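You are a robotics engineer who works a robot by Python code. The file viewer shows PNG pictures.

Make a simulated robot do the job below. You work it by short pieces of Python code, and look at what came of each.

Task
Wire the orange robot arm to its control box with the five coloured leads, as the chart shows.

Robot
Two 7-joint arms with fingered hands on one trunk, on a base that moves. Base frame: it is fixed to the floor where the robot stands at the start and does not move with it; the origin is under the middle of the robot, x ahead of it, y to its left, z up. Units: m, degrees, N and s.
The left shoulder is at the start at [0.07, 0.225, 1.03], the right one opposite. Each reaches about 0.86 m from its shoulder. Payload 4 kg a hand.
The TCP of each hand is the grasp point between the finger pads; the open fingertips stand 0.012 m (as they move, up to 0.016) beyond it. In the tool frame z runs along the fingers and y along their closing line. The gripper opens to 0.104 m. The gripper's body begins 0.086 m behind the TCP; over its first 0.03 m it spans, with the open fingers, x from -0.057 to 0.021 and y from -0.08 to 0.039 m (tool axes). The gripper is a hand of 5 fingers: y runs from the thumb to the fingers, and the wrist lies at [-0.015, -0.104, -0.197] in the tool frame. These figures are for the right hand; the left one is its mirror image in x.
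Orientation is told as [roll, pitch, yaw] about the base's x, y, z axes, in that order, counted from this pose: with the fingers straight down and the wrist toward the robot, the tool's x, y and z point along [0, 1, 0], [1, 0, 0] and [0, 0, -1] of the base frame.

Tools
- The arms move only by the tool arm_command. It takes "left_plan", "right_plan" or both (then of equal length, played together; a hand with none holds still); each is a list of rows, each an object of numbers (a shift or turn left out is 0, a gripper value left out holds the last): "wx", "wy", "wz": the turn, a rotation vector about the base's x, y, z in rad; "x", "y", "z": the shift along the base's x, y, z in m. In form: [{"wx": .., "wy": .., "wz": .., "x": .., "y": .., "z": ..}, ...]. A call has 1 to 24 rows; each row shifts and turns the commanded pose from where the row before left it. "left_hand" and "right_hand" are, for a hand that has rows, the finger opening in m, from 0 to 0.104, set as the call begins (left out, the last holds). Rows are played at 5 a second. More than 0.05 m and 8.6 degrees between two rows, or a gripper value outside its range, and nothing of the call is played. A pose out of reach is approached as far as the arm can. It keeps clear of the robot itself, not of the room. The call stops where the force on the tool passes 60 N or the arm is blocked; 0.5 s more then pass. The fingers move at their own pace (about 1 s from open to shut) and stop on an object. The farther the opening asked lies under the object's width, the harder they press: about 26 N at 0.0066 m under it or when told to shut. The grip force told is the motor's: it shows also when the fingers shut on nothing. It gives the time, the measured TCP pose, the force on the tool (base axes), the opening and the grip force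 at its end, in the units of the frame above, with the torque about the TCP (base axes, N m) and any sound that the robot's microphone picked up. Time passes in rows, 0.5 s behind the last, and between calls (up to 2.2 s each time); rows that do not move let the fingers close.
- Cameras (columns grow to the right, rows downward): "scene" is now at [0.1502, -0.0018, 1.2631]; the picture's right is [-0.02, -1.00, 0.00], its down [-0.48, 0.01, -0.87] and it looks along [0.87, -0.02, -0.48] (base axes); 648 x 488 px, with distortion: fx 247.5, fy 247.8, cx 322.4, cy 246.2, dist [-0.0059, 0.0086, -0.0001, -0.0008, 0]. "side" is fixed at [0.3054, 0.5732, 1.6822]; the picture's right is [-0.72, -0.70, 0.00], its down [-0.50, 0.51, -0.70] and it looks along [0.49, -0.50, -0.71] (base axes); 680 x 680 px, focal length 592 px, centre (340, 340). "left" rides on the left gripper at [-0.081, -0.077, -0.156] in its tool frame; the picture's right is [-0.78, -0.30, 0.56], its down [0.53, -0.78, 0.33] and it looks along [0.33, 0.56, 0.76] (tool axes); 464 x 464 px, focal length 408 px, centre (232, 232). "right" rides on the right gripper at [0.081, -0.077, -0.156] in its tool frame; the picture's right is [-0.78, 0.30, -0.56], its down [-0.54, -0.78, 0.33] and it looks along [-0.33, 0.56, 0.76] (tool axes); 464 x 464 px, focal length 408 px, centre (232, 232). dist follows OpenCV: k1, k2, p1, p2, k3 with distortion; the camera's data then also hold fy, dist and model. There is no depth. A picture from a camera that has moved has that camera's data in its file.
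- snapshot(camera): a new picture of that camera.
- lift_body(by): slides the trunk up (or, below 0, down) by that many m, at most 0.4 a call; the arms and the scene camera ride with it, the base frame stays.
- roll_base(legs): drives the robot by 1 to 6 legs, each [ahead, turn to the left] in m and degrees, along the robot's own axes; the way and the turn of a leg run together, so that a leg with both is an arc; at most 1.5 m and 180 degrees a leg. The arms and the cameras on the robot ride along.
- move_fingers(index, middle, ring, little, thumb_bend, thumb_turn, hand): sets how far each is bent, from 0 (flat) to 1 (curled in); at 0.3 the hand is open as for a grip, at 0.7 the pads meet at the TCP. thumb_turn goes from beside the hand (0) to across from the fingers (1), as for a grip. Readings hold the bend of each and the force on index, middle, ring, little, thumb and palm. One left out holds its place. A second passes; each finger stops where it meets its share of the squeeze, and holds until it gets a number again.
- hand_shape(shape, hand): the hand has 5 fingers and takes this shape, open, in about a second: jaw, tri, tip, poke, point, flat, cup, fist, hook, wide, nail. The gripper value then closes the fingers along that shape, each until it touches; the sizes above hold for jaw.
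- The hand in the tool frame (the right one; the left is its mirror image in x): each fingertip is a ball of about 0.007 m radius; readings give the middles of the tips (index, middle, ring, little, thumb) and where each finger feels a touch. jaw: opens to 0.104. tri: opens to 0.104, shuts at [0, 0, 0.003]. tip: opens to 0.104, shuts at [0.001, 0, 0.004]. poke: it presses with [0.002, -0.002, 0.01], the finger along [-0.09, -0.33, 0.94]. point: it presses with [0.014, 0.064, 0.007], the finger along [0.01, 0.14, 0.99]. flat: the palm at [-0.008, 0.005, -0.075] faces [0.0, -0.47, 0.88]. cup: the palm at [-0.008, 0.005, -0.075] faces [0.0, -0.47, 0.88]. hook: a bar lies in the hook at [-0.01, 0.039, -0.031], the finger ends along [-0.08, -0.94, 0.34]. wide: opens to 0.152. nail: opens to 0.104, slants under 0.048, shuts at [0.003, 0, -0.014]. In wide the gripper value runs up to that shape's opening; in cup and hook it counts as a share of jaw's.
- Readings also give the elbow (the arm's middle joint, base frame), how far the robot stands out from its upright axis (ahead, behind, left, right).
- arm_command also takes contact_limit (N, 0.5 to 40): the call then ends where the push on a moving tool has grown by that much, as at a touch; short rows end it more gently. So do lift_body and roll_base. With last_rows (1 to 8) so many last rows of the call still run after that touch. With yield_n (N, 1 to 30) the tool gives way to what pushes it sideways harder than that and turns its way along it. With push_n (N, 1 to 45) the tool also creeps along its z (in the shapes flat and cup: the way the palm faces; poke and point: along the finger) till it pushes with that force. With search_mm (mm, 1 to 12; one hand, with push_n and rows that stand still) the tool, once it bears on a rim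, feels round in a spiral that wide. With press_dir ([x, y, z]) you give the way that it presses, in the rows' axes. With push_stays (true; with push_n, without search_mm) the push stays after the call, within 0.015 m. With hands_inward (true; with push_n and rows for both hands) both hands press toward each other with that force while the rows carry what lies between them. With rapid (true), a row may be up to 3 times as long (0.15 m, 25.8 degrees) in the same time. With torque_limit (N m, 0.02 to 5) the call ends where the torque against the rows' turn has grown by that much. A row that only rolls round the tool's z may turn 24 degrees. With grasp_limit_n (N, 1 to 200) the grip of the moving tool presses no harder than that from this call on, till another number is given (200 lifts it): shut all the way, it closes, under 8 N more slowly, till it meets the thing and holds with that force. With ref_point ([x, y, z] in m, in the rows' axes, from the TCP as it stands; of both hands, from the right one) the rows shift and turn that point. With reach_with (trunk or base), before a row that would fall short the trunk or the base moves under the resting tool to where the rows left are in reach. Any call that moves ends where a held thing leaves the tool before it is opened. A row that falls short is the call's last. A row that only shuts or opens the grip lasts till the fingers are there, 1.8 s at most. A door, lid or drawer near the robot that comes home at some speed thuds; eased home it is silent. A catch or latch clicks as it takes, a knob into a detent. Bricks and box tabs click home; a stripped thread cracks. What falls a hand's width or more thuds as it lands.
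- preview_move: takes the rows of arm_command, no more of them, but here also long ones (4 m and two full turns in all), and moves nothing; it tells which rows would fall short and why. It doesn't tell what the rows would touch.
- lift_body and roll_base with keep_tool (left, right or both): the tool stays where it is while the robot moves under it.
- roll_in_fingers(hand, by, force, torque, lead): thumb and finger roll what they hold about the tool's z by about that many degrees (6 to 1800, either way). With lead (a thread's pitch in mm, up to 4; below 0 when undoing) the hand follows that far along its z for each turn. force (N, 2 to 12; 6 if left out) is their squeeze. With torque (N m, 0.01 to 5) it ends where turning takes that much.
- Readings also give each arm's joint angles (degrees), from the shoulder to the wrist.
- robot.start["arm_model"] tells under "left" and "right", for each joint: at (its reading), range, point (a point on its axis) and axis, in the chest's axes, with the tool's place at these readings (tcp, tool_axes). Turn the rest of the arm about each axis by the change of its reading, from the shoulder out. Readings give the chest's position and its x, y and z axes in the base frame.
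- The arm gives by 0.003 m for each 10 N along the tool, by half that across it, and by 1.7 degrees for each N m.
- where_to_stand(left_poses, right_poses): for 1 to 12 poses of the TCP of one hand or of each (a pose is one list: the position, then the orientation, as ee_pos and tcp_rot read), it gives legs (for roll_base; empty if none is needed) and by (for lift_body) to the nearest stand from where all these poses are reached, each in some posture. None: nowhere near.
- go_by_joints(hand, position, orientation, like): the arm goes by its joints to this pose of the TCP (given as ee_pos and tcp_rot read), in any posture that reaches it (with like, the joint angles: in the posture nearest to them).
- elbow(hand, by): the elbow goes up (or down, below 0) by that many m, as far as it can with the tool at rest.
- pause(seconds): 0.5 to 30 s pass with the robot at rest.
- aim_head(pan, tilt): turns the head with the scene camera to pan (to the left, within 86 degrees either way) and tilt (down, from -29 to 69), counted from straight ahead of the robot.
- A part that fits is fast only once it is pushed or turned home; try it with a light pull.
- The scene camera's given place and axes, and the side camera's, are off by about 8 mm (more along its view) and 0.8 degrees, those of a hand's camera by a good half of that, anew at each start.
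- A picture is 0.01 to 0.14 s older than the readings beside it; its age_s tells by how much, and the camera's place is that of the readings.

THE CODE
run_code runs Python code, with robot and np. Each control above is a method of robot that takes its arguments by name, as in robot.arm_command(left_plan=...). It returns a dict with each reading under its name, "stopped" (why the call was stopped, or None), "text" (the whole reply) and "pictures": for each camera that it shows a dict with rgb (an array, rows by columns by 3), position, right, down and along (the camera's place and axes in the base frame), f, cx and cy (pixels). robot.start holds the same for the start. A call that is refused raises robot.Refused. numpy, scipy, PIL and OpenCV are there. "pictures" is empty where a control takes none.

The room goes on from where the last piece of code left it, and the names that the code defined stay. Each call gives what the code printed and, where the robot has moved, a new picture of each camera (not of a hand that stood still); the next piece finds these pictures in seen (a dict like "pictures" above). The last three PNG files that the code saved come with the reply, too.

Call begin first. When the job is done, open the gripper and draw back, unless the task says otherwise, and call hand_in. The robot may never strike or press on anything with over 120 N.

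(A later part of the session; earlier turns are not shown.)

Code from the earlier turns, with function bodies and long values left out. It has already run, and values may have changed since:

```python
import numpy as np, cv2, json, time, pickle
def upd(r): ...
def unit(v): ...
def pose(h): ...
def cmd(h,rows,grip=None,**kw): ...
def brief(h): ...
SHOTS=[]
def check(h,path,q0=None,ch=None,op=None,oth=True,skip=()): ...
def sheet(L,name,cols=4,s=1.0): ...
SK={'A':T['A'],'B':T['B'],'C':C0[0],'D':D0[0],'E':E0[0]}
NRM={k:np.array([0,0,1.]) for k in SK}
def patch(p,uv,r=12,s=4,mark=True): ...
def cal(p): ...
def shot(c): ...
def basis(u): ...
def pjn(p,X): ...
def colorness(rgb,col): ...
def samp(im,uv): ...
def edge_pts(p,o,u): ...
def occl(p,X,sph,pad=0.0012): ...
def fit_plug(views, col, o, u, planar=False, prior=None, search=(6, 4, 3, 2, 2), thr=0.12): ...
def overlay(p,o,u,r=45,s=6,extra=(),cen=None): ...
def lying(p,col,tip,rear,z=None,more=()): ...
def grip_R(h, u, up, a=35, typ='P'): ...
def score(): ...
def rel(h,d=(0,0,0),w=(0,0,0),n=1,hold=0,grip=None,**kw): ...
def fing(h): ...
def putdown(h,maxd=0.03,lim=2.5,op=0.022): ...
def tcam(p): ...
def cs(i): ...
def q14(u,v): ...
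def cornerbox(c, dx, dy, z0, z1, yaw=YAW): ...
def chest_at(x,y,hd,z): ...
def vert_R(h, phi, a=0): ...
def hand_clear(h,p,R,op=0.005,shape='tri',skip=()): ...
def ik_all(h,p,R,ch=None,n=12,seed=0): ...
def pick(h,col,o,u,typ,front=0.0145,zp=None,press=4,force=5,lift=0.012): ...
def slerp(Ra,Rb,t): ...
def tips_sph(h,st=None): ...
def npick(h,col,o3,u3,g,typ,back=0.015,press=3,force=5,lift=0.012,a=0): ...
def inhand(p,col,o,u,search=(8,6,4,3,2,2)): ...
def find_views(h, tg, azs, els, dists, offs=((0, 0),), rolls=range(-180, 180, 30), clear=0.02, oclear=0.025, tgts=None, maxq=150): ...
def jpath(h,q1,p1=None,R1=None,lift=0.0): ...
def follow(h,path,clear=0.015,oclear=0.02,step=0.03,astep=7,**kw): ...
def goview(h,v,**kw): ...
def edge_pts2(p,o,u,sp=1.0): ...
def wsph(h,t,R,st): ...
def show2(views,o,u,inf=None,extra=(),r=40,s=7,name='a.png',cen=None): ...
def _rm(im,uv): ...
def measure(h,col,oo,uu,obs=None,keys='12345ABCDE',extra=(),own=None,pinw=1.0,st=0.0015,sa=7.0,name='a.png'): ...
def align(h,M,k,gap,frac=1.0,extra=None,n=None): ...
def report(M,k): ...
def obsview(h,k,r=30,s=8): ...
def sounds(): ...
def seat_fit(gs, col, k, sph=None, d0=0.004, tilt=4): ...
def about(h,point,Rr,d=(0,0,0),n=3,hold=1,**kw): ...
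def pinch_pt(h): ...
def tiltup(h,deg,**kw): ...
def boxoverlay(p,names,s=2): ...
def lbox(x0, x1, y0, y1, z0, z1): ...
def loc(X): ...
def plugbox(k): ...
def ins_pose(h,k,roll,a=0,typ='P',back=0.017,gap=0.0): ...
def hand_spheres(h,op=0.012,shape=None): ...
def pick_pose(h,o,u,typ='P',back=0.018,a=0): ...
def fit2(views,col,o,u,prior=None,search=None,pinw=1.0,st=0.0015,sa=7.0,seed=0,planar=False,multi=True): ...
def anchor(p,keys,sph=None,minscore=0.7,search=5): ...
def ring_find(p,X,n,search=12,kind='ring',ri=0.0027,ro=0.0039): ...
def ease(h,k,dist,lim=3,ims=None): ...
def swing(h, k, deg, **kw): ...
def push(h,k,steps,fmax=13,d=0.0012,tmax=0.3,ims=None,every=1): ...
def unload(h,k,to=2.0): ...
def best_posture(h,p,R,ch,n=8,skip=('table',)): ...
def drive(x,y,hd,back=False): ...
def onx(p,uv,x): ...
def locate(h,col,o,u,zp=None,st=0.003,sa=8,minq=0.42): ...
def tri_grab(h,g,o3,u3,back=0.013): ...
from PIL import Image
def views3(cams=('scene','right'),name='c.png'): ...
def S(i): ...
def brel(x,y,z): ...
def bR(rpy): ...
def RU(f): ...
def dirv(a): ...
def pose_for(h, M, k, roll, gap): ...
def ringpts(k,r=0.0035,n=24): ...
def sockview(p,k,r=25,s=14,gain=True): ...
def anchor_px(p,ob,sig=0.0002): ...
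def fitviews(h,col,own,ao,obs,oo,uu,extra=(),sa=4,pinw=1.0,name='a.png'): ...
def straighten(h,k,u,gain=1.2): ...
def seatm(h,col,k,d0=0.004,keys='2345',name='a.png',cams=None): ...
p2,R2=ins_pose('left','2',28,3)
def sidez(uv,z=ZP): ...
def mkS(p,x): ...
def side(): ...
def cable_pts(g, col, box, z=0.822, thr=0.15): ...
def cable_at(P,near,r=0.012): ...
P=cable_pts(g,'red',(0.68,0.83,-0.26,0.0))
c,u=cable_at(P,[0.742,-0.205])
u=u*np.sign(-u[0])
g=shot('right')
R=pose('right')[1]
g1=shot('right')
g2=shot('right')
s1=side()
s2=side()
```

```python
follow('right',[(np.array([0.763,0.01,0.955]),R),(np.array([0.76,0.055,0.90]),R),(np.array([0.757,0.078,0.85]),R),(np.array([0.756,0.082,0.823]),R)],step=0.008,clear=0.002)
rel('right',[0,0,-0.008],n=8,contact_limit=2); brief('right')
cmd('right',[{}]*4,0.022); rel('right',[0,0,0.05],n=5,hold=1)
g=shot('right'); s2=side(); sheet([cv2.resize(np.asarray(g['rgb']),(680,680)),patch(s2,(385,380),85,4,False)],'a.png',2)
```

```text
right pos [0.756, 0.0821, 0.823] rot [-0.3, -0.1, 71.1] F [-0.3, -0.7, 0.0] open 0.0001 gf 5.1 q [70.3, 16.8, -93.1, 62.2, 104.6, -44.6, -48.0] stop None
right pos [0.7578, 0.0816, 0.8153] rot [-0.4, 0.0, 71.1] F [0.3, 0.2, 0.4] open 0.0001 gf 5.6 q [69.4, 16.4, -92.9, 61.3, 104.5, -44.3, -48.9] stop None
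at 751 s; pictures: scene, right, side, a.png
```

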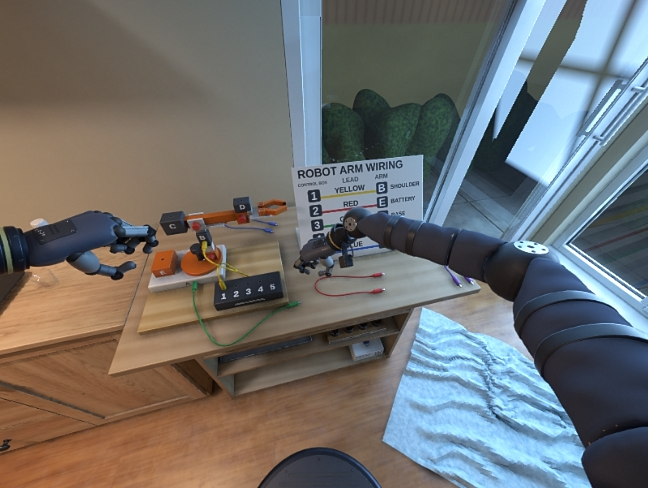

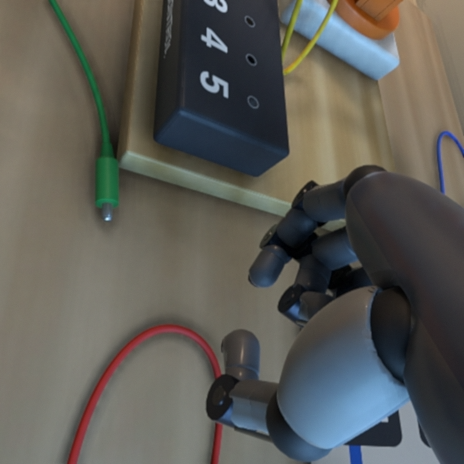

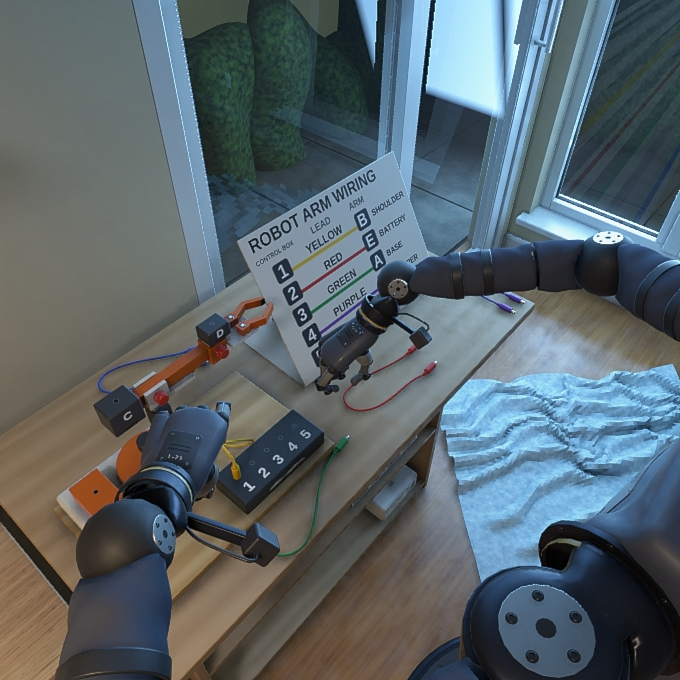

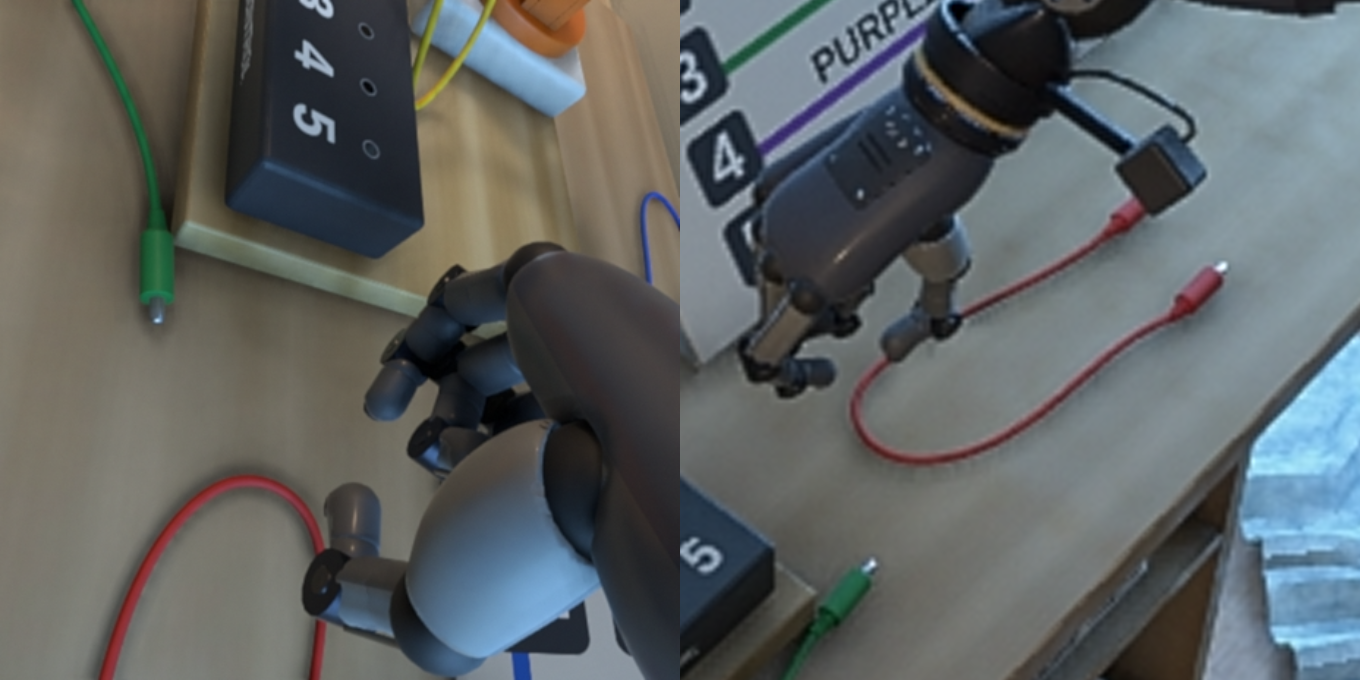

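```python
p0,R0_=pose('right'); follow('right',[(p0+[-0.02,-0.03,0.12],R0_),(np.array([0.60,-0.30,1.15]),bR([0,-20,20]))])
s2=side(); oR1,uR1,_=lying(s2,'red',(436,361.5),(423,374)); print(oR1,uR1)
oR2,uR2,_=lying(s2,'red',(419,344),(406,354)); print(oR2,uR2)
pp,Rp=pick_pose('left',oR1,uR1)
for st in [(0.17,0.17,-10,1.22),(0.12,0.05,-5,1.22),(0.1,0.08,-10,1.2),(0.08,0.05,0,1.2)]:
    print(st,best_posture('left',pp,Rp,chest_at(*st))[:1],best_posture('left',p2,R2,chest_at(*st))[:1])
```

```text
right pos [0.6021, -0.3018, 1.1512] rot [-0.2, -20.3, 10.2] F [0.6, -0.3, 0.1] open 0.0228 gf 0.0 q [94.2, 94.8, -79.4, 115.6, 94.1, -46.1, 2.2] stop None
[ 0.692  -0.0996  0.826 ] [-0.0529 -0.9986  0.    ]
[ 0.7533 -0.1249  0.826 ] [ 0.0449 -0.999   0.    ]
(0.17, 0.17, -10, 1.22) [(0.181, 'box:3', 11, [58, -12, -84, 59, 20, -79, 84])] [(0.116, 'box:7', 36, [53, 47, -104, 108, -45, -77, 30])]
(0.12, 0.05, -5, 1.22) [(0.198, 'box:3', 25, [61, 2, -87, 71, 25, -74, 80])] [(0.116, 'box:7', 46, [53, 55, -98, 98, -53, -55, 41])]
(0.1, 0.08, -10, 1.2) [(0.194, 'box:3', 26, [64, 3, -85, 69, 28, -75, 80])] [(0.116, 'box:7', 43, [57, 58, -100, 101, -47, -59, 38])]
(0.08, 0.05, 0, 1.2) [(0.206, 'shelf:7', 15, [64, -8, -85, 56, 29, -67, 71])] [(0.116, 'box:7', 55, [46, 46, -78, 89, -52, -40, 31])]
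at 758 s; pictures: scene, right, side
```

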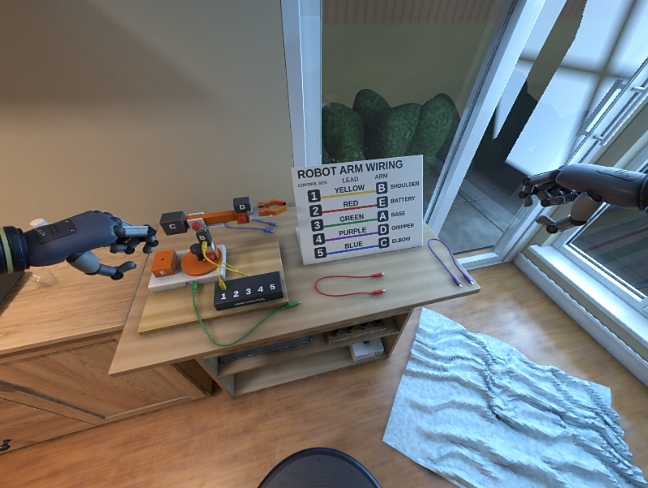

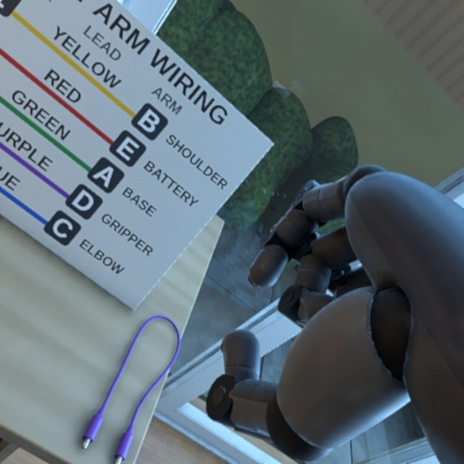

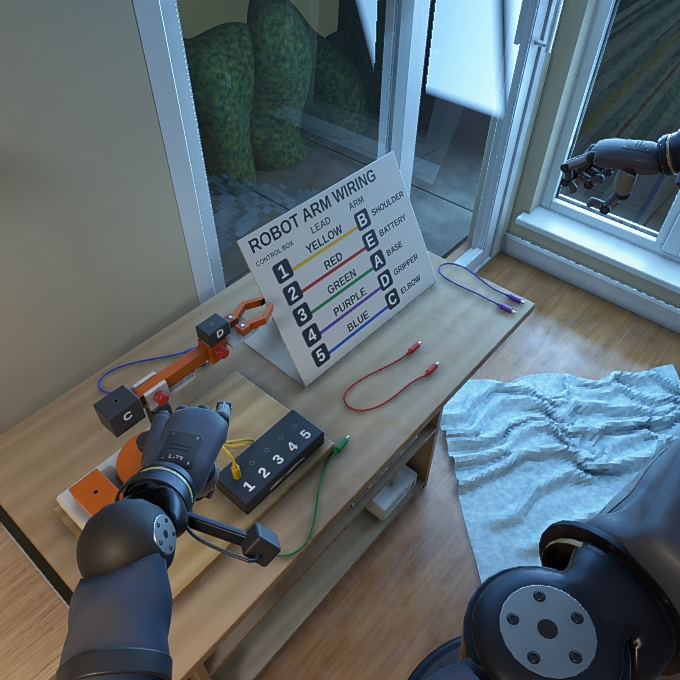

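```python
drive(0.12,0.05,-5,back=True)
brief('left')
path=[(np.array([0.66,0.10,1.05]),slerp(pose('left')[1],Rp,0.6)),(pp+[0,0,0.12],Rp),(pp+[0,0,0.035],Rp)]
follow('left',path)
g,o3,u3=locate('left','red',oR1,uR1)
```

```text
base [0.1193, 0.0445, -4.3] None [0.544, 0.27, 0.619, 0.618]
left pos [0.5816, 0.3217, 1.0992] rot [6.3, -23.8, -50.4] F [0.5, -0.6, -0.3] open 0.0224 gf 0.1 q [81.4, 100.9, -79.0, 127.9, 114.5, -32.6, -31.6] stop None
left pos [0.6941, -0.0782, 0.8505] rot [-0.1, 0.0, -3.1] F [-0.5, 0.2, 0.2] open 0.0224 gf 0.0 q [66.7, 2.7, -90.1, 75.5, 30.8, -75.5, 82.3] stop None
plug [ 0.6948 -0.1085  0.826 ] [ 0.0568 -0.9984  0.    ] [(184, 0.49)] 0.491
at 771 s; pictures: scene, right, left, side, b.png
```

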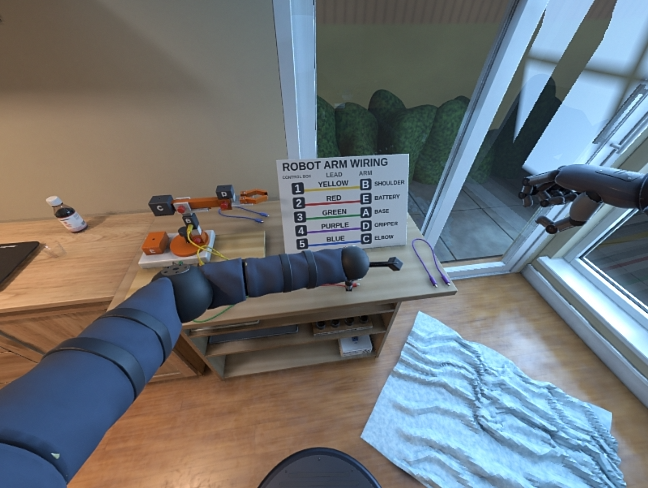

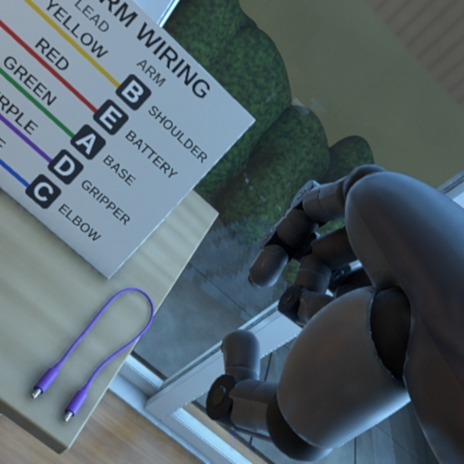

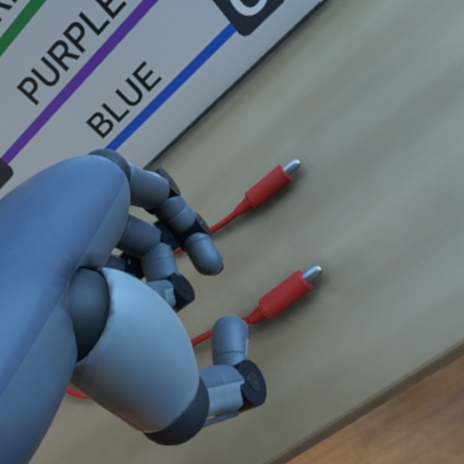

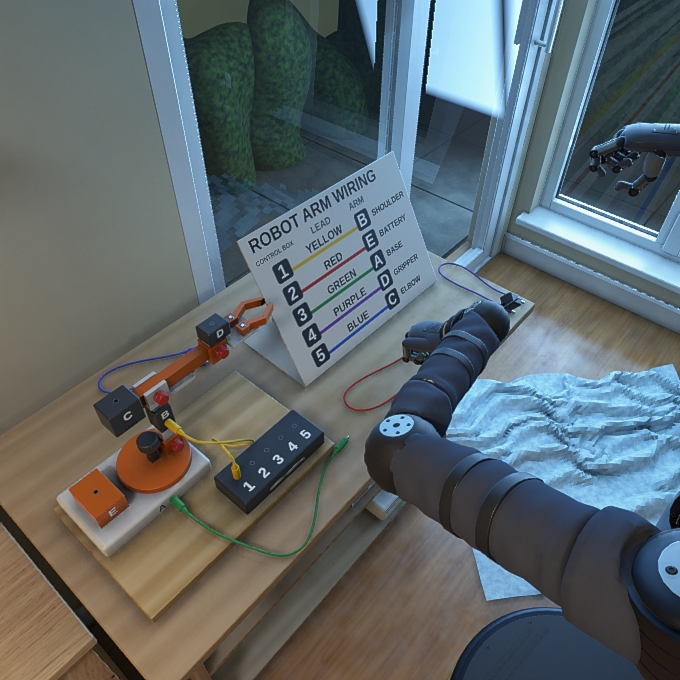

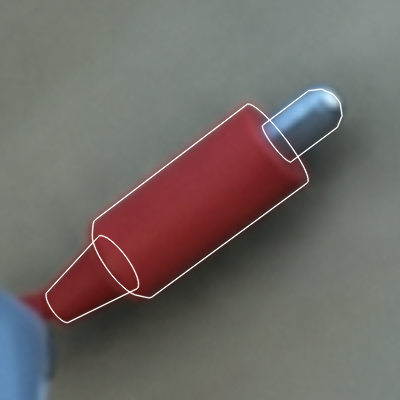

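```python
r=npick('left','red',o3,u3,g,'P',back=0.018,a=5)
for f in (9,14):
    r=cmd('left',[{}]*5,0.0,grasp_limit_n=f)
fing('left')
M=measure('left','red',np.array([-0.021,-0.002,-0.013]),unit([-1.,0,0.08]),obs=[],keys='',sa=4)
```

```text
left pos [0.6953, -0.0891, 0.8141] rot [-5.0, -0.1, 3.3] F [-0.1, -0.3, 2.7] open 0.0221 gf 0.0 q [62.4, 0.3, -90.3, 70.0, 26.4, -72.1, 90.3] stop stopped in row 10 (left hand): the force on the tool changed by as much as was asked; the commanded pose now lies on the row's line, as far along as the tool got
  left open 0.0219 gf 0.0 ff [1.5, 0.0, 0.0, 0.0, 0.8, 0.1] F [0.27, 0.59, 2.77] tips [-0.0018, 0.0182, -0.0131] [-0.0032, -0.0192, -0.0154] ['left_touch: [[-0.0039, 0.0158, -0.0077], -, -, -, [0.0012, -0.0204, -0.0069]]']
  left open 0.0069 gf 4.5 ff [6.6, 0.0, 0.0, 0.0, 4.6, 0.1] F [0.23, 0.28, 2.3] tips [-0.0042, 0.0088, -0.0142] [-0.0033, -0.0128, -0.0146] ['left_touch: [[-0.0037, 0.0072, -0.0109], -, -, -, [-0.003, -0.0066, -0.0141]]']
left pos [0.6942, -0.0898, 0.8239] rot [-4.8, -0.1, 3.2] F [0.7, -0.5, 0.5] open 0.0067 gf 5.2 q [63.1, 0.8, -89.5, 71.5, 26.9, -73.4, 89.8] stop None
  left open 0.0067 gf 5.2 ff [3.8, 0.0, 0.0, 0.1, 3.9, 0.0] F [0.23, 0.28, 2.3] tips [-0.0035, 0.0093, -0.0127] [-0.0033, -0.0128, -0.0146] ['left_touch: [[-0.0036, 0.0042, -0.014], -, -, -, [-0.0027, -0.0068, -0.015]]']
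  left open 0.0054 gf 13.8 ff [12.1, 0.1, 0.0, 0.0, 12.2, 0.0] F [0.05, -0.29, -0.18] tips [-0.0036, 0.0074, -0.0138] [-0.0024, -0.0123, -0.0149] ['left_touch: [[-0.0037, 0.0039, -0.0146], -, -, -, [-0.0031, -0.0066, -0.0145]]']
   no anchor in left
plug world [ 0.6934 -0.1096  0.8359] [ 0.0504 -0.9974 -0.0519] tip [ 0.6939 -0.1186  0.8355] | tool [-0.0202 -0.002  -0.0111] [-0.9907 -0.0064  0.1362] [(158, 0.52)] 0.514 [[0.0, 0.0]] [(np.float64(0.514), 0.9), (np.float64(0.514), 1.2), (np.float64(0.514), 0.3), (np.float64(0.513), 1.5), (np.float64(0.513), 0.7)]
at 782 s; pictures: scene, left, side, a.png
```

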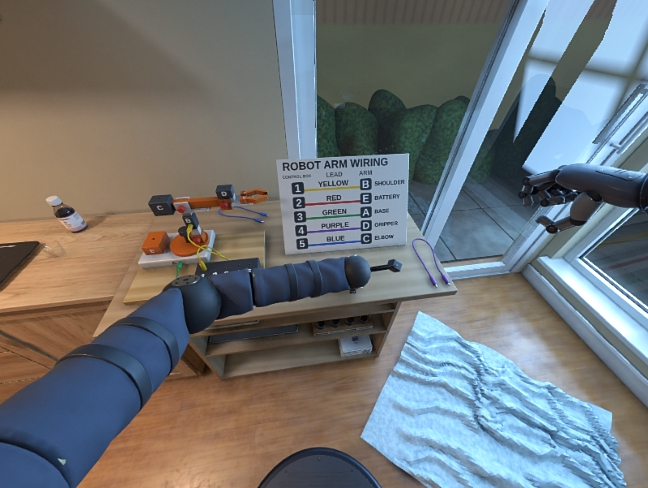

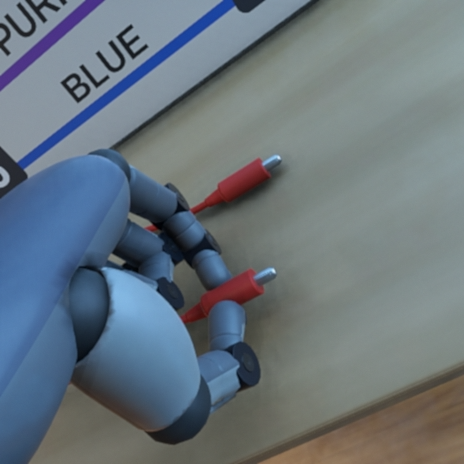

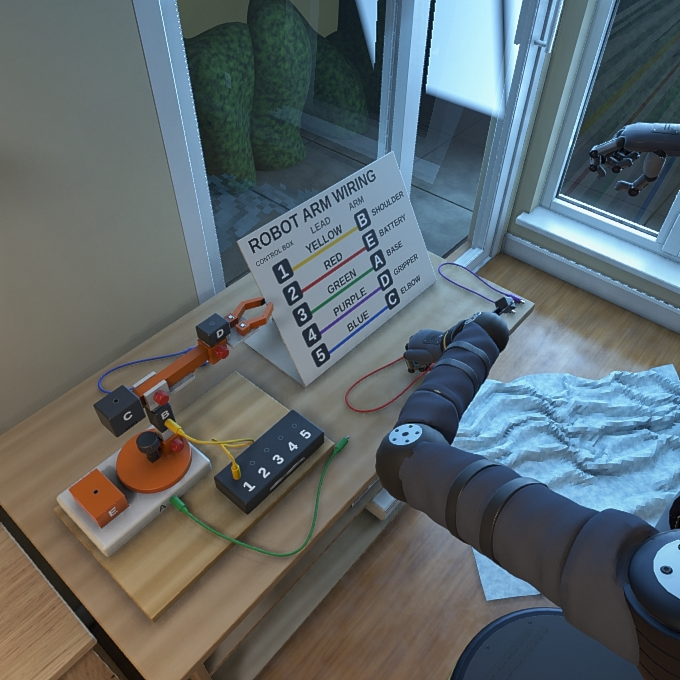

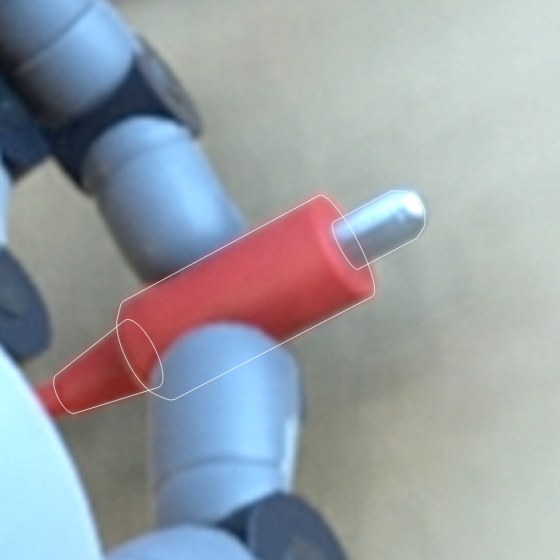

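```python
def carve(views,col,lo,hi,step=0.002,thr=0.2,minv=None,dil=1):
    G=np.stack(np.meshgrid(*[np.arange(a,b,step) for a,b in zip(lo,hi)],indexing='ij'),-1).reshape(-1,3); cnt=np.zeros(len(G),int)
    for g in views:
        m=(colorness(g['rgb'],col)>thr).astype(np.uint8); m=cv2.dilate(m,np.ones((2*dil+1,)*2,np.uint8))
        uv=np.round(pjn(g,G)).astype(int); H,W=m.shape; ok=(uv[:,0]>=0)&(uv[:,0]<W)&(uv[:,1]>=0)&(uv[:,1]<H)
        cnt[ok]+=m[uv[ok,1],uv[ok,0]]
    return G[cnt>=(minv or len(views))]
ids=[(s['id'],s['cam']) for s in SHOTS if s['id']>=160 and s['cam'] in('left','right')]; print(ids)
vs=[cal(SHOTS[i]) for i in (164,165) if SHOTS[i]['cam']=='left']
last=[s for s in SHOTS if s['cam']=='right' and 200<=s['id']<=210]; print([s['id'] for s in last])
vs=[cal(SHOTS[165]),cal(last[-2]),side()]
sheet([cv2.resize(np.asarray(v['rgb']),(500,500)) for v in vs],'b.png',3)
Y=carve(vs,'yellow',(0.70,0.2,0.85),(0.86,0.39,1.0),thr=0.3); print(len(Y))
import matplotlib; matplotlib.use('Agg')
```

```text
[(161, 'left'), (164, 'left'), (165, 'left'), (167, 'right'), (168, 'right'), (169, 'right'), (170, 'left'), (171, 'right'), (172, 'left'), (173, 'right'), (174, 'left'), (175, 'left'), (176, 'left'), (177, 'left'), (178, 'left'), (179, 'left'), (180, 'left'), (181, 'left'), (182, 'left'), (183, 'left'), (184, 'left'), (185, 'left'), (186, 'left'), (187, 'right'), (188, 'left'), (189, 'left'), (190, 'left'), (191, 'left'), (192, 'right'), (193, 'left'), (194, 'right'), (195, 'left'), (196, 'left'), (197, 'left'), (198, 'left'), (199, 'left'), (200, 'left'), (201, 'left'), (202, 'left'), (203, 'left'), (204, 'left'), (205, 'left'), (206, 'left'), (207, 'right'), (208, 'left'), (209, 'left'), (212, 'left'), (215, 'right'), (216, 'right'), (217, 'right'), (218, 'right'),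 (220, 'right'), (224, 'right'), (227, 'left'), (228, 'left')]
[207]
Traceback (most recent call last):
  File "code141", line 12, in <module>
    vs=[cal(SHOTS[165]),cal(last[-2]),side()]
                            ~~~~^^^^
IndexError: list index out of range
at 782 s; pictures: none, as the robot has not moved
```

```python
vs=[cal(SHOTS[165]),cal(SHOTS[207]),cal(SHOTS[164]),side()]
Y=carve(vs,'yellow',(0.70,0.2,0.85),(0.86,0.39,1.0),thr=0.3); print(len(Y))
def plot3(P,name,marks=(),box=(0.68,0.92,0.15,0.45,0.82,1.05),s=2200):
    x0,x1,y0,y1,z0,z1=box
    A=np.full((int((x1-x0)*s),int((y1-y0)*s),3),255,np.uint8); B=np.full((int((z1-z0)*s),int((y1-y0)*s),3),255,np.uint8)
    for p in P:
        c=int(np.clip((p[2]-z0)/(z1-z0),0,1)*255); cv2.circle(A,(int((y1-p[1])*s),int((x1-p[0])*s)),2,(c,0,255-c),-1); cv2.circle(B,(int((y1-p[1])*s),int((z1-p[2])*s)),2,(0,0,0),-1)
    for k in marks:
        p=SK[k]; cv2.putText(A,k,(int((y1-p[1])*s)-5,int((x1-p[0])*s)+5),0,0.6,(0,150,0),2); cv2.putText(B,k,(int((y1-p[1])*s)-5,int((z1-p[2])*s)+5),0,0.6,(0,150,0),2)
    for z in np.arange(0.85,z1,0.05): cv2.putText(B,'%.2f'%z,(0,int((z1-z)*s)),0,0.5,(0,0,0),1)
    for x in np.arange(0.7,x1,0.05): cv2.putText(A,'%.2f'%x,(0,int((x1-x)*s)),0,0.5,(0,0,0),1)
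    h=max(len(A),len(B)); pad=lambda I:np.vstack([I,np.full((h-len(I),I.shape[1],3),255,np.uint8)]); Image.fromarray(np.hstack([pad(A),pad(B)])).save(name)
plot3(Y,'a.png','12345B')
```

```text
1967
at 782 s; pictures: a.png
```

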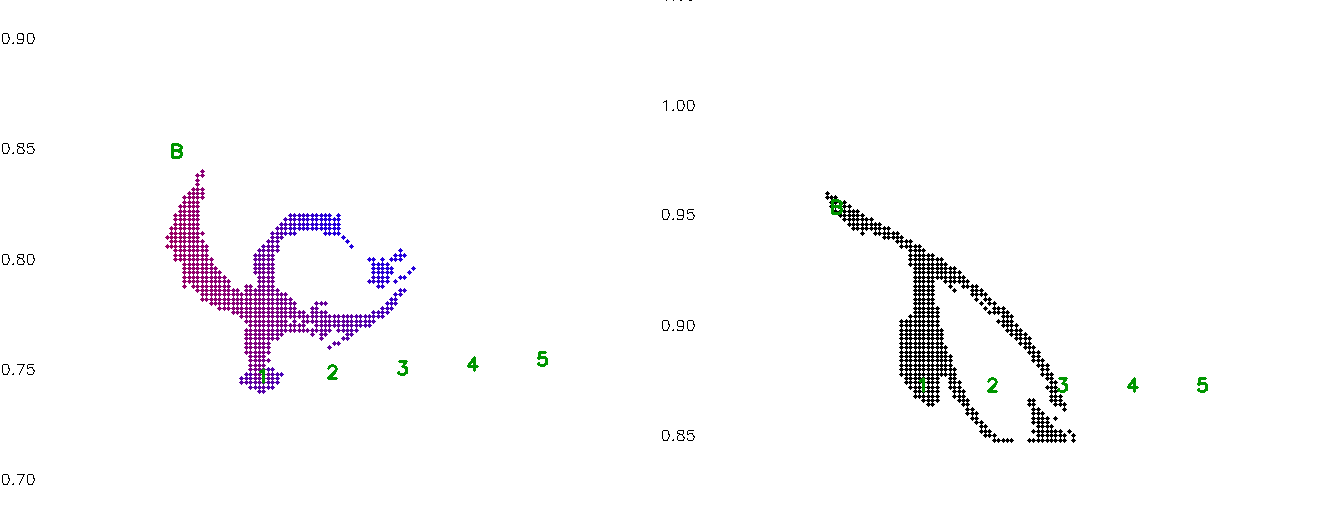

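```python
p,R=pose_for('left',M,'2',30,0.016); p0,R0_=pose('left')
print(hand_clear('left',*pose_for('left',M,'2',30,-0.009),0.005,'nail'))
path=[(p0+[0.0,0.01,0.05],R0_),(np.array([0.715,-0.02,0.95]),slerp(R0_,R,0.25)),(np.array([0.73,0.10,1.0]),slerp(R0_,R,0.6)),(p+[-0.01,-0.06,0.07],R),(p+[-0.005,-0.005,0.04],R),(p,R)]
print(check('left',path))
follow('left',path[:3],step=0.015,astep=5,clear=0.008); s1=side()
follow('left',path[3:5],step=0.012,astep=5,clear=0.008); s2=side()
sheet([patch(s1,(350,400),120,3,False),patch(s2,(350,400),120,3,False)],'a.png',2)
```

```text
(0.0045, 'p1:19')
{'ik': np.float64(0.0001), 'env': 0.0045, 'what': 'p1:19', 'other': 0.217, 'q': array([  87.,   47., -139.,  104.,  -36.,  -68.,   56.])}
left pos [0.7304, 0.1009, 0.9982] rot [47.9, -12.8, -35.1] F [-0.2, -0.4, -0.4] open 0.0054 gf 13.8 q [90.2, 23.8, -109.4, 109.0, 17.0, -87.5, 57.1] stop None
left pos [0.7576, 0.2997, 0.9592] rot [82.1, -0.4, -60.5] F [0.4, -0.1, -0.5] open 0.0045 gf 14.6 q [80.7, 56.3, -122.0, 109.9, -35.5, -60.6, 41.8] stop None
at 791 s; pictures: scene, left, side, a.png
```

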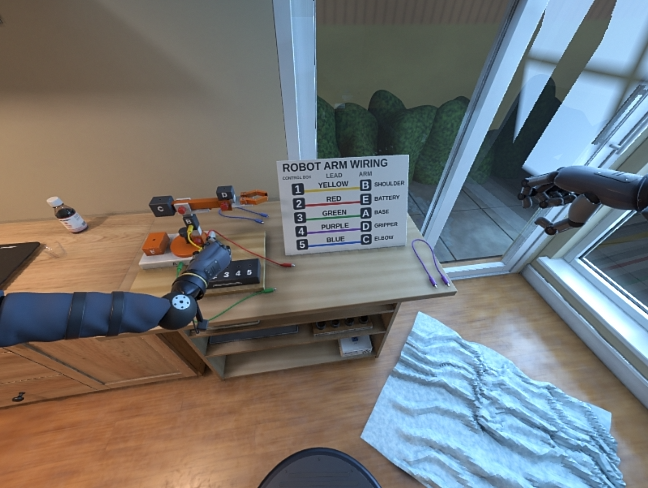

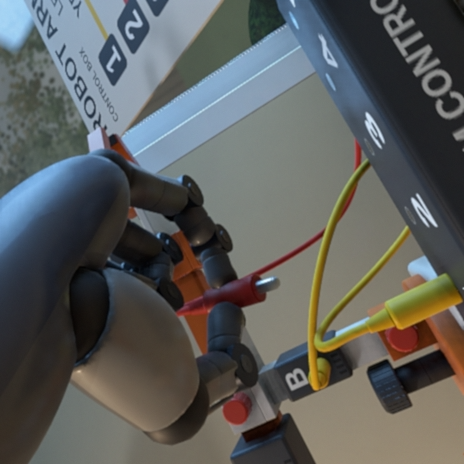

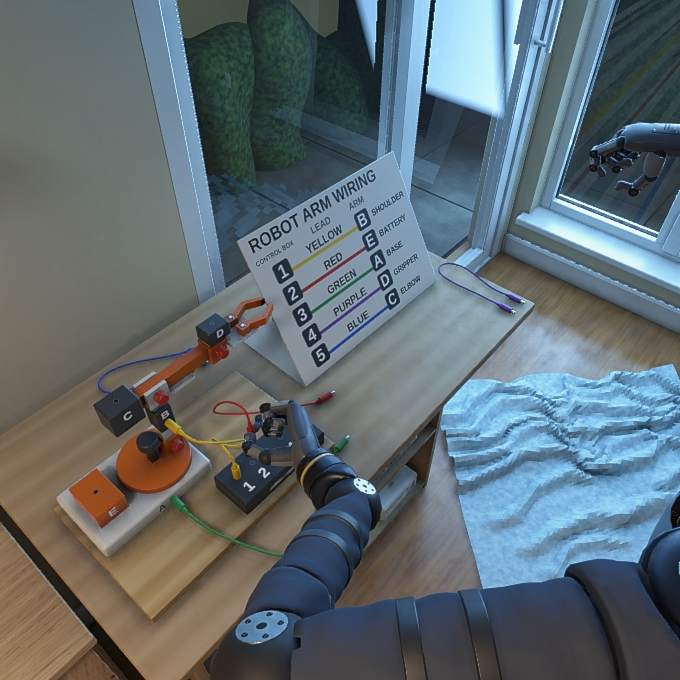

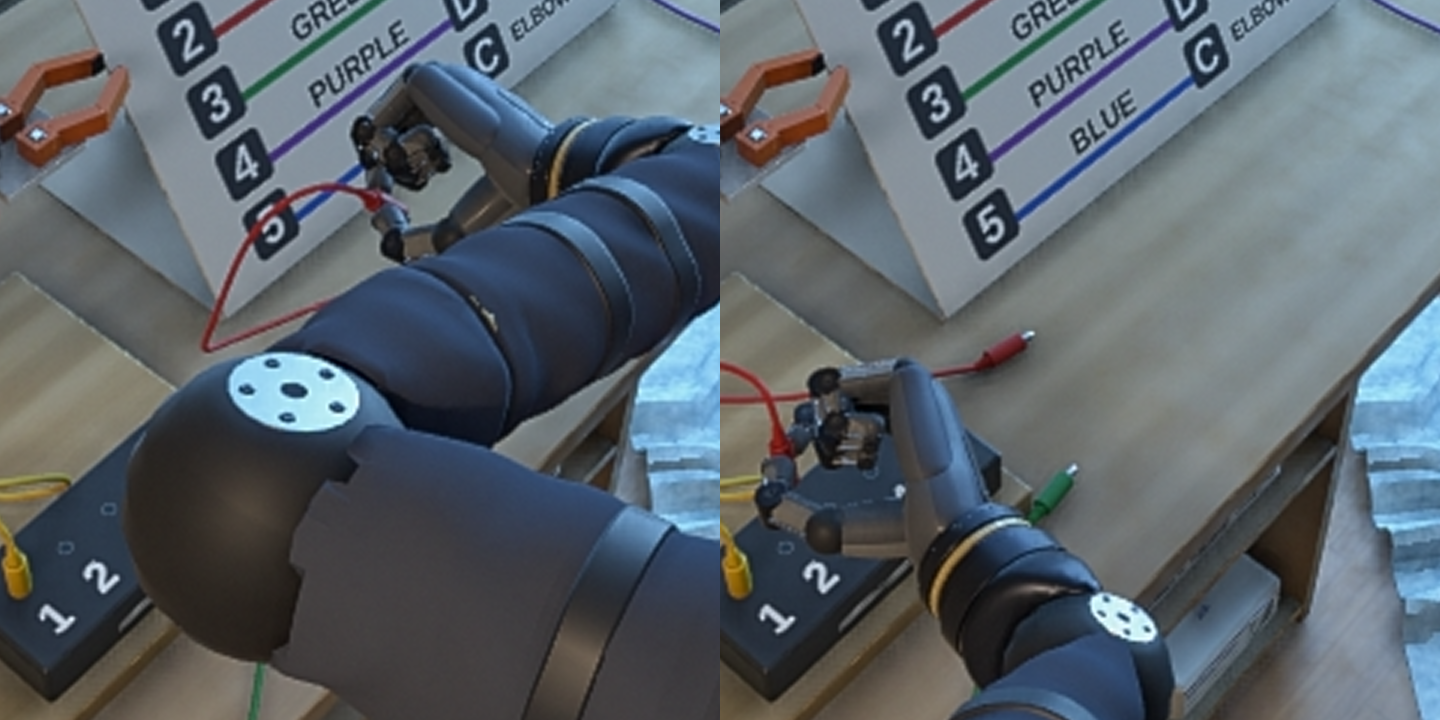

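```python
follow('left',path[5:],step=0.008,clear=0.003)
t0=time.time()
k='2'
V=find_views('right',SK[k]+NRM[k]*0.01,[-70,-80,-90,-100,-110],[10,18,28],[0.26,0.31],offs=((0,0),(-15,0),(15,0),(0,-15),(-15,-15)),rolls=range(-180,180,30),clear=0.025,oclear=0.025,tgts=[SK[k]+NRM[k]*0.001,SK[k]+NRM[k]*0.016],maxq=170)
print(len(V),time.time()-t0)
def lv(V,n=30,key=lambda v:(v['d'],v['el'],v['dq'])):
    for i,v in sorted(enumerate(V),key=lambda iv:key(iv[1]))[:n]: print(i,v['az'],v['el'],v['d'],v['roll'],v['off'],round(v['dq']),v['p'].round(3),v['q'].round())
lv(V)
```

```text
left pos [0.7644, 0.3033, 0.919] rot [82.2, -0.4, -59.9] F [0.1, -0.4, 0.0] open 0.0046 gf 14.0 q [74.8, 53.0, -121.2, 103.0, -39.8, -61.5, 46.4] stop None
66 2.1966986656188965
46 -110 10 0.26 -90 (-15, -15) 93 [0.799 0.193 0.945] [ 70.   2. -96.  51.   5.  20.  13.]
47 -110 10 0.26 -60 (-15, -15) 102 [0.807 0.181 0.899] [  73.   -7. -119.   31.   35.   35.   33.]
34 -100 10 0.26 -90 (-15, -15) 108 [0.817 0.203 0.945] [  74.  -13. -118.   18.   24.   49.   14.]
58 -110 10 0.31 -90 (-15, -15) 83 [0.782 0.147 0.954] [ 72.  12. -98.  65.  12.  17.   8.]
23 -90 10 0.31 150 (-15, -15) 84 [0.669 0.167 0.957] [ 51.  12. -73.  62. 144. -47.  86.]
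44 -100 10 0.31 150 (0, -15) 84 [0.689 0.186 0.979] [ 39.  11. -64.  76. 139. -18.  85.]
22 -90 10 0.31 150 (0, -15) 86 [0.71  0.177 0.979] [ 47.   9. -67.  62. 149. -36.  80.]
54 -110 10 0.31 -120 (0, -15) 88 [0.775 0.155 0.948] [  79.   10. -107.   74.    6.   -3.   -6.]
56 -110 10 0.31 -90 (-15, 0) 89 [0.743 0.177 0.953] [  82.    6. -117.   59.   31.   36.    1.]
60 -110 10 0.31 -60 (-15, -15) 90 [0.791 0.135 0.907] [  78.    5. -120.   49.   43.   31.   23.]
39 -100 10 0.31 -120 (0, -15) 91 [0.799 0.161 0.948] [  83.    4. -116.   58.   17.   18.  -13.]
38 -100 10 0.31 -120 (-15, 0) 91 [0.737 0.185 0.964] [  85.    4. -120.   57.   20.   41.  -19.]
45 -100 10 0.31 150 (-15, -15) 92 [0.648 0.183 0.957] [ 45.  16. -72.  78. 135. -28.  94.]
53 -110 10 0.31 -120 (-15, 0) 92 [0.717 0.189 0.964] [  78.   11. -105.   74.    2.   19.   -9.]
62 -110 10 0.31 120 (0, -15) 92 [0.64  0.204 0.95 ] [ 23.   3. -50.  74. 128. -24.  48.]
5 -80 10 0.31 150 (-15, -15) 93 [0.694 0.155 0.957] [ 57.   2. -73.  36. 147. -70.  79.]
4 -80 10 0.31 150 (0, -15) 94 [0.732 0.172 0.979] [ 54.   1. -69.  39. 153. -57.  77.]
16 -90 10 0.31 -150 (-15, 0) 94 [0.727 0.183 0.96 ] [  80.    5. -112.   54.   -0.   46.  -40.]
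57 -110 10 0.31 -90 (0, -15) 94 [0.782 0.144 0.907] [  89.    1. -131.   59.   48.   19.    0.]
43 -100 10 0.31 -90 (-15, -15) 95 [0.808 0.154 0.954] [  81.   -0. -122.   40.   34.   44.    6.]
59 -110 10 0.31 -60 (-15, 0) 97 [0.76  0.167 0.93 ] [  79.   -1. -130.   41.   48.   51.   24.]
21 -90 10 0.31 -120 (-15, -15) 100 [0.799 0.173 0.989] [  77.   -2. -109.   33.   12.   54.  -14.]
40 -100 10 0.31 -120 (-15, -15) 101 [0.776 0.166 0.989] [ 71.  11. -92.  61.  -7.  28.  -8.]
20 -90 10 0.31 -120 (0, -15) 103 [0.823 0.172 0.948] [  83.   -8. -131.   31.   26.   45.  -12.]
42 -100 10 0.31 -90 (0, -15) 103 [0.808 0.152 0.907] [  83.   -9. -139.   33.   34.   42.   19.]
61 -110 10 0.31 -30 (-15, 0) 106 [0.762 0.16  0.9  ] [  69.   -8. -132.   20.   52.   60.   55.]
41 -100 10 0.31 -90 (-15, 0) 108 [0.765 0.178 0.953] [  81.   -8. -136.   30.   40.   63.    9.]
1 -80 10 0.31 -180 (-15, -15) 109 [0.727 0.167 0.99 ] [  71.    3. -101.   40.   -0.   64.  -76.]
65 -110 10 0.31 150 (-15, -15) 114 [0.629 0.203 0.957] [ 40.  16. -75.  87. 112. -10. 116.]
19 -90 10 0.31 -120 (-15, 0) 114 [0.757 0.184 0.964] [  81.   -9. -130.   25.   23.   69.  -15.]
at 792 s; pictures: scene, left, side
```

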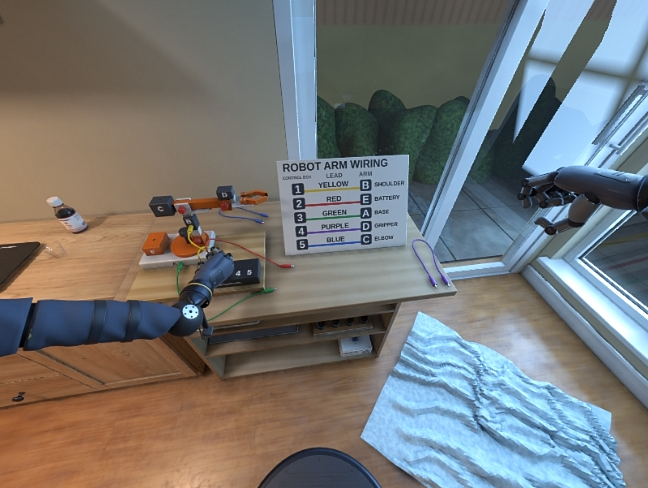

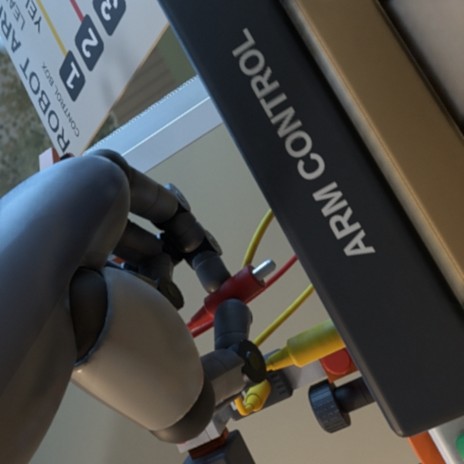

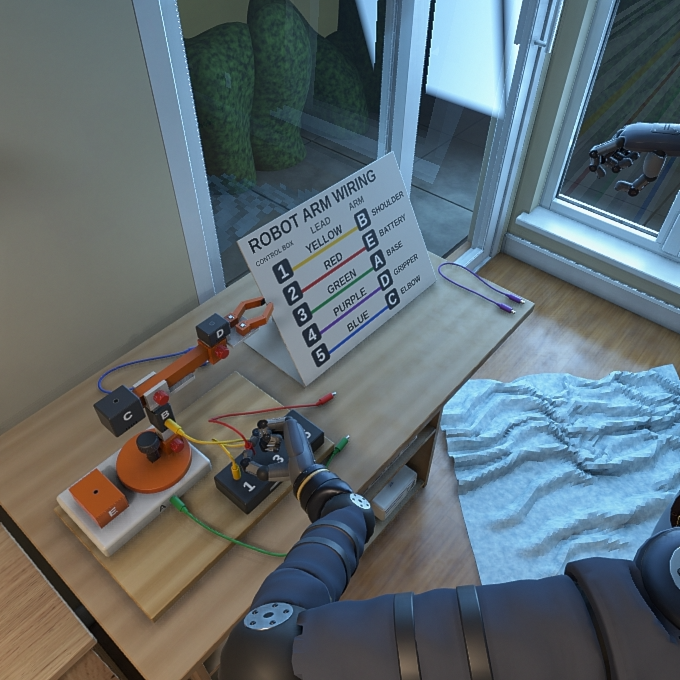

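```python
goview('right',V[58])
M=measure('left','red',M['oo'],M['uu'],keys='2345',extra=[SK['2']],sa=5); report(M,'2')
gR=M['views'][1][0]; sheet([sockview(gR,k,12,14)[1] for k in '2345'],'b.png',4)
```

```text
right pos [0.7805, 0.1454, 0.9545] rot [-59.0, -19.7, 110.8] F [0.6, 0.5, 0.8] open 0.0228 gf 0.1 q [77.6, 11.9, -106.8, 66.2, 35.5, 17.8, -8.6] stop None
   no anchor in left
   no anchor in right
plug world [0.7495 0.2977 0.899 ] [-0.0479 -0.0877 -0.995 ] tip [0.7491 0.2969 0.89  ] | tool [-0.0212 -0.002  -0.0127] [-0.9977  0.0447  0.0516] [(152, 0.5), (82, 0.38)] 0.457 [[-0.3, -0.1], [-0.2, 0.2]] [(np.float64(0.46), 0.6), (np.float64(0.459), 0.6), (np.float64(0.457), 1.2), (np.float64(0.457), 0.7), (np.float64(0.455), 0.4)]
   tip-socket mm [-1.13 -2.52 15.85] depth -15.8 lateral 2.8 tilt 5.7
at 800 s; pictures: scene, right, side, a.png, b.png
```

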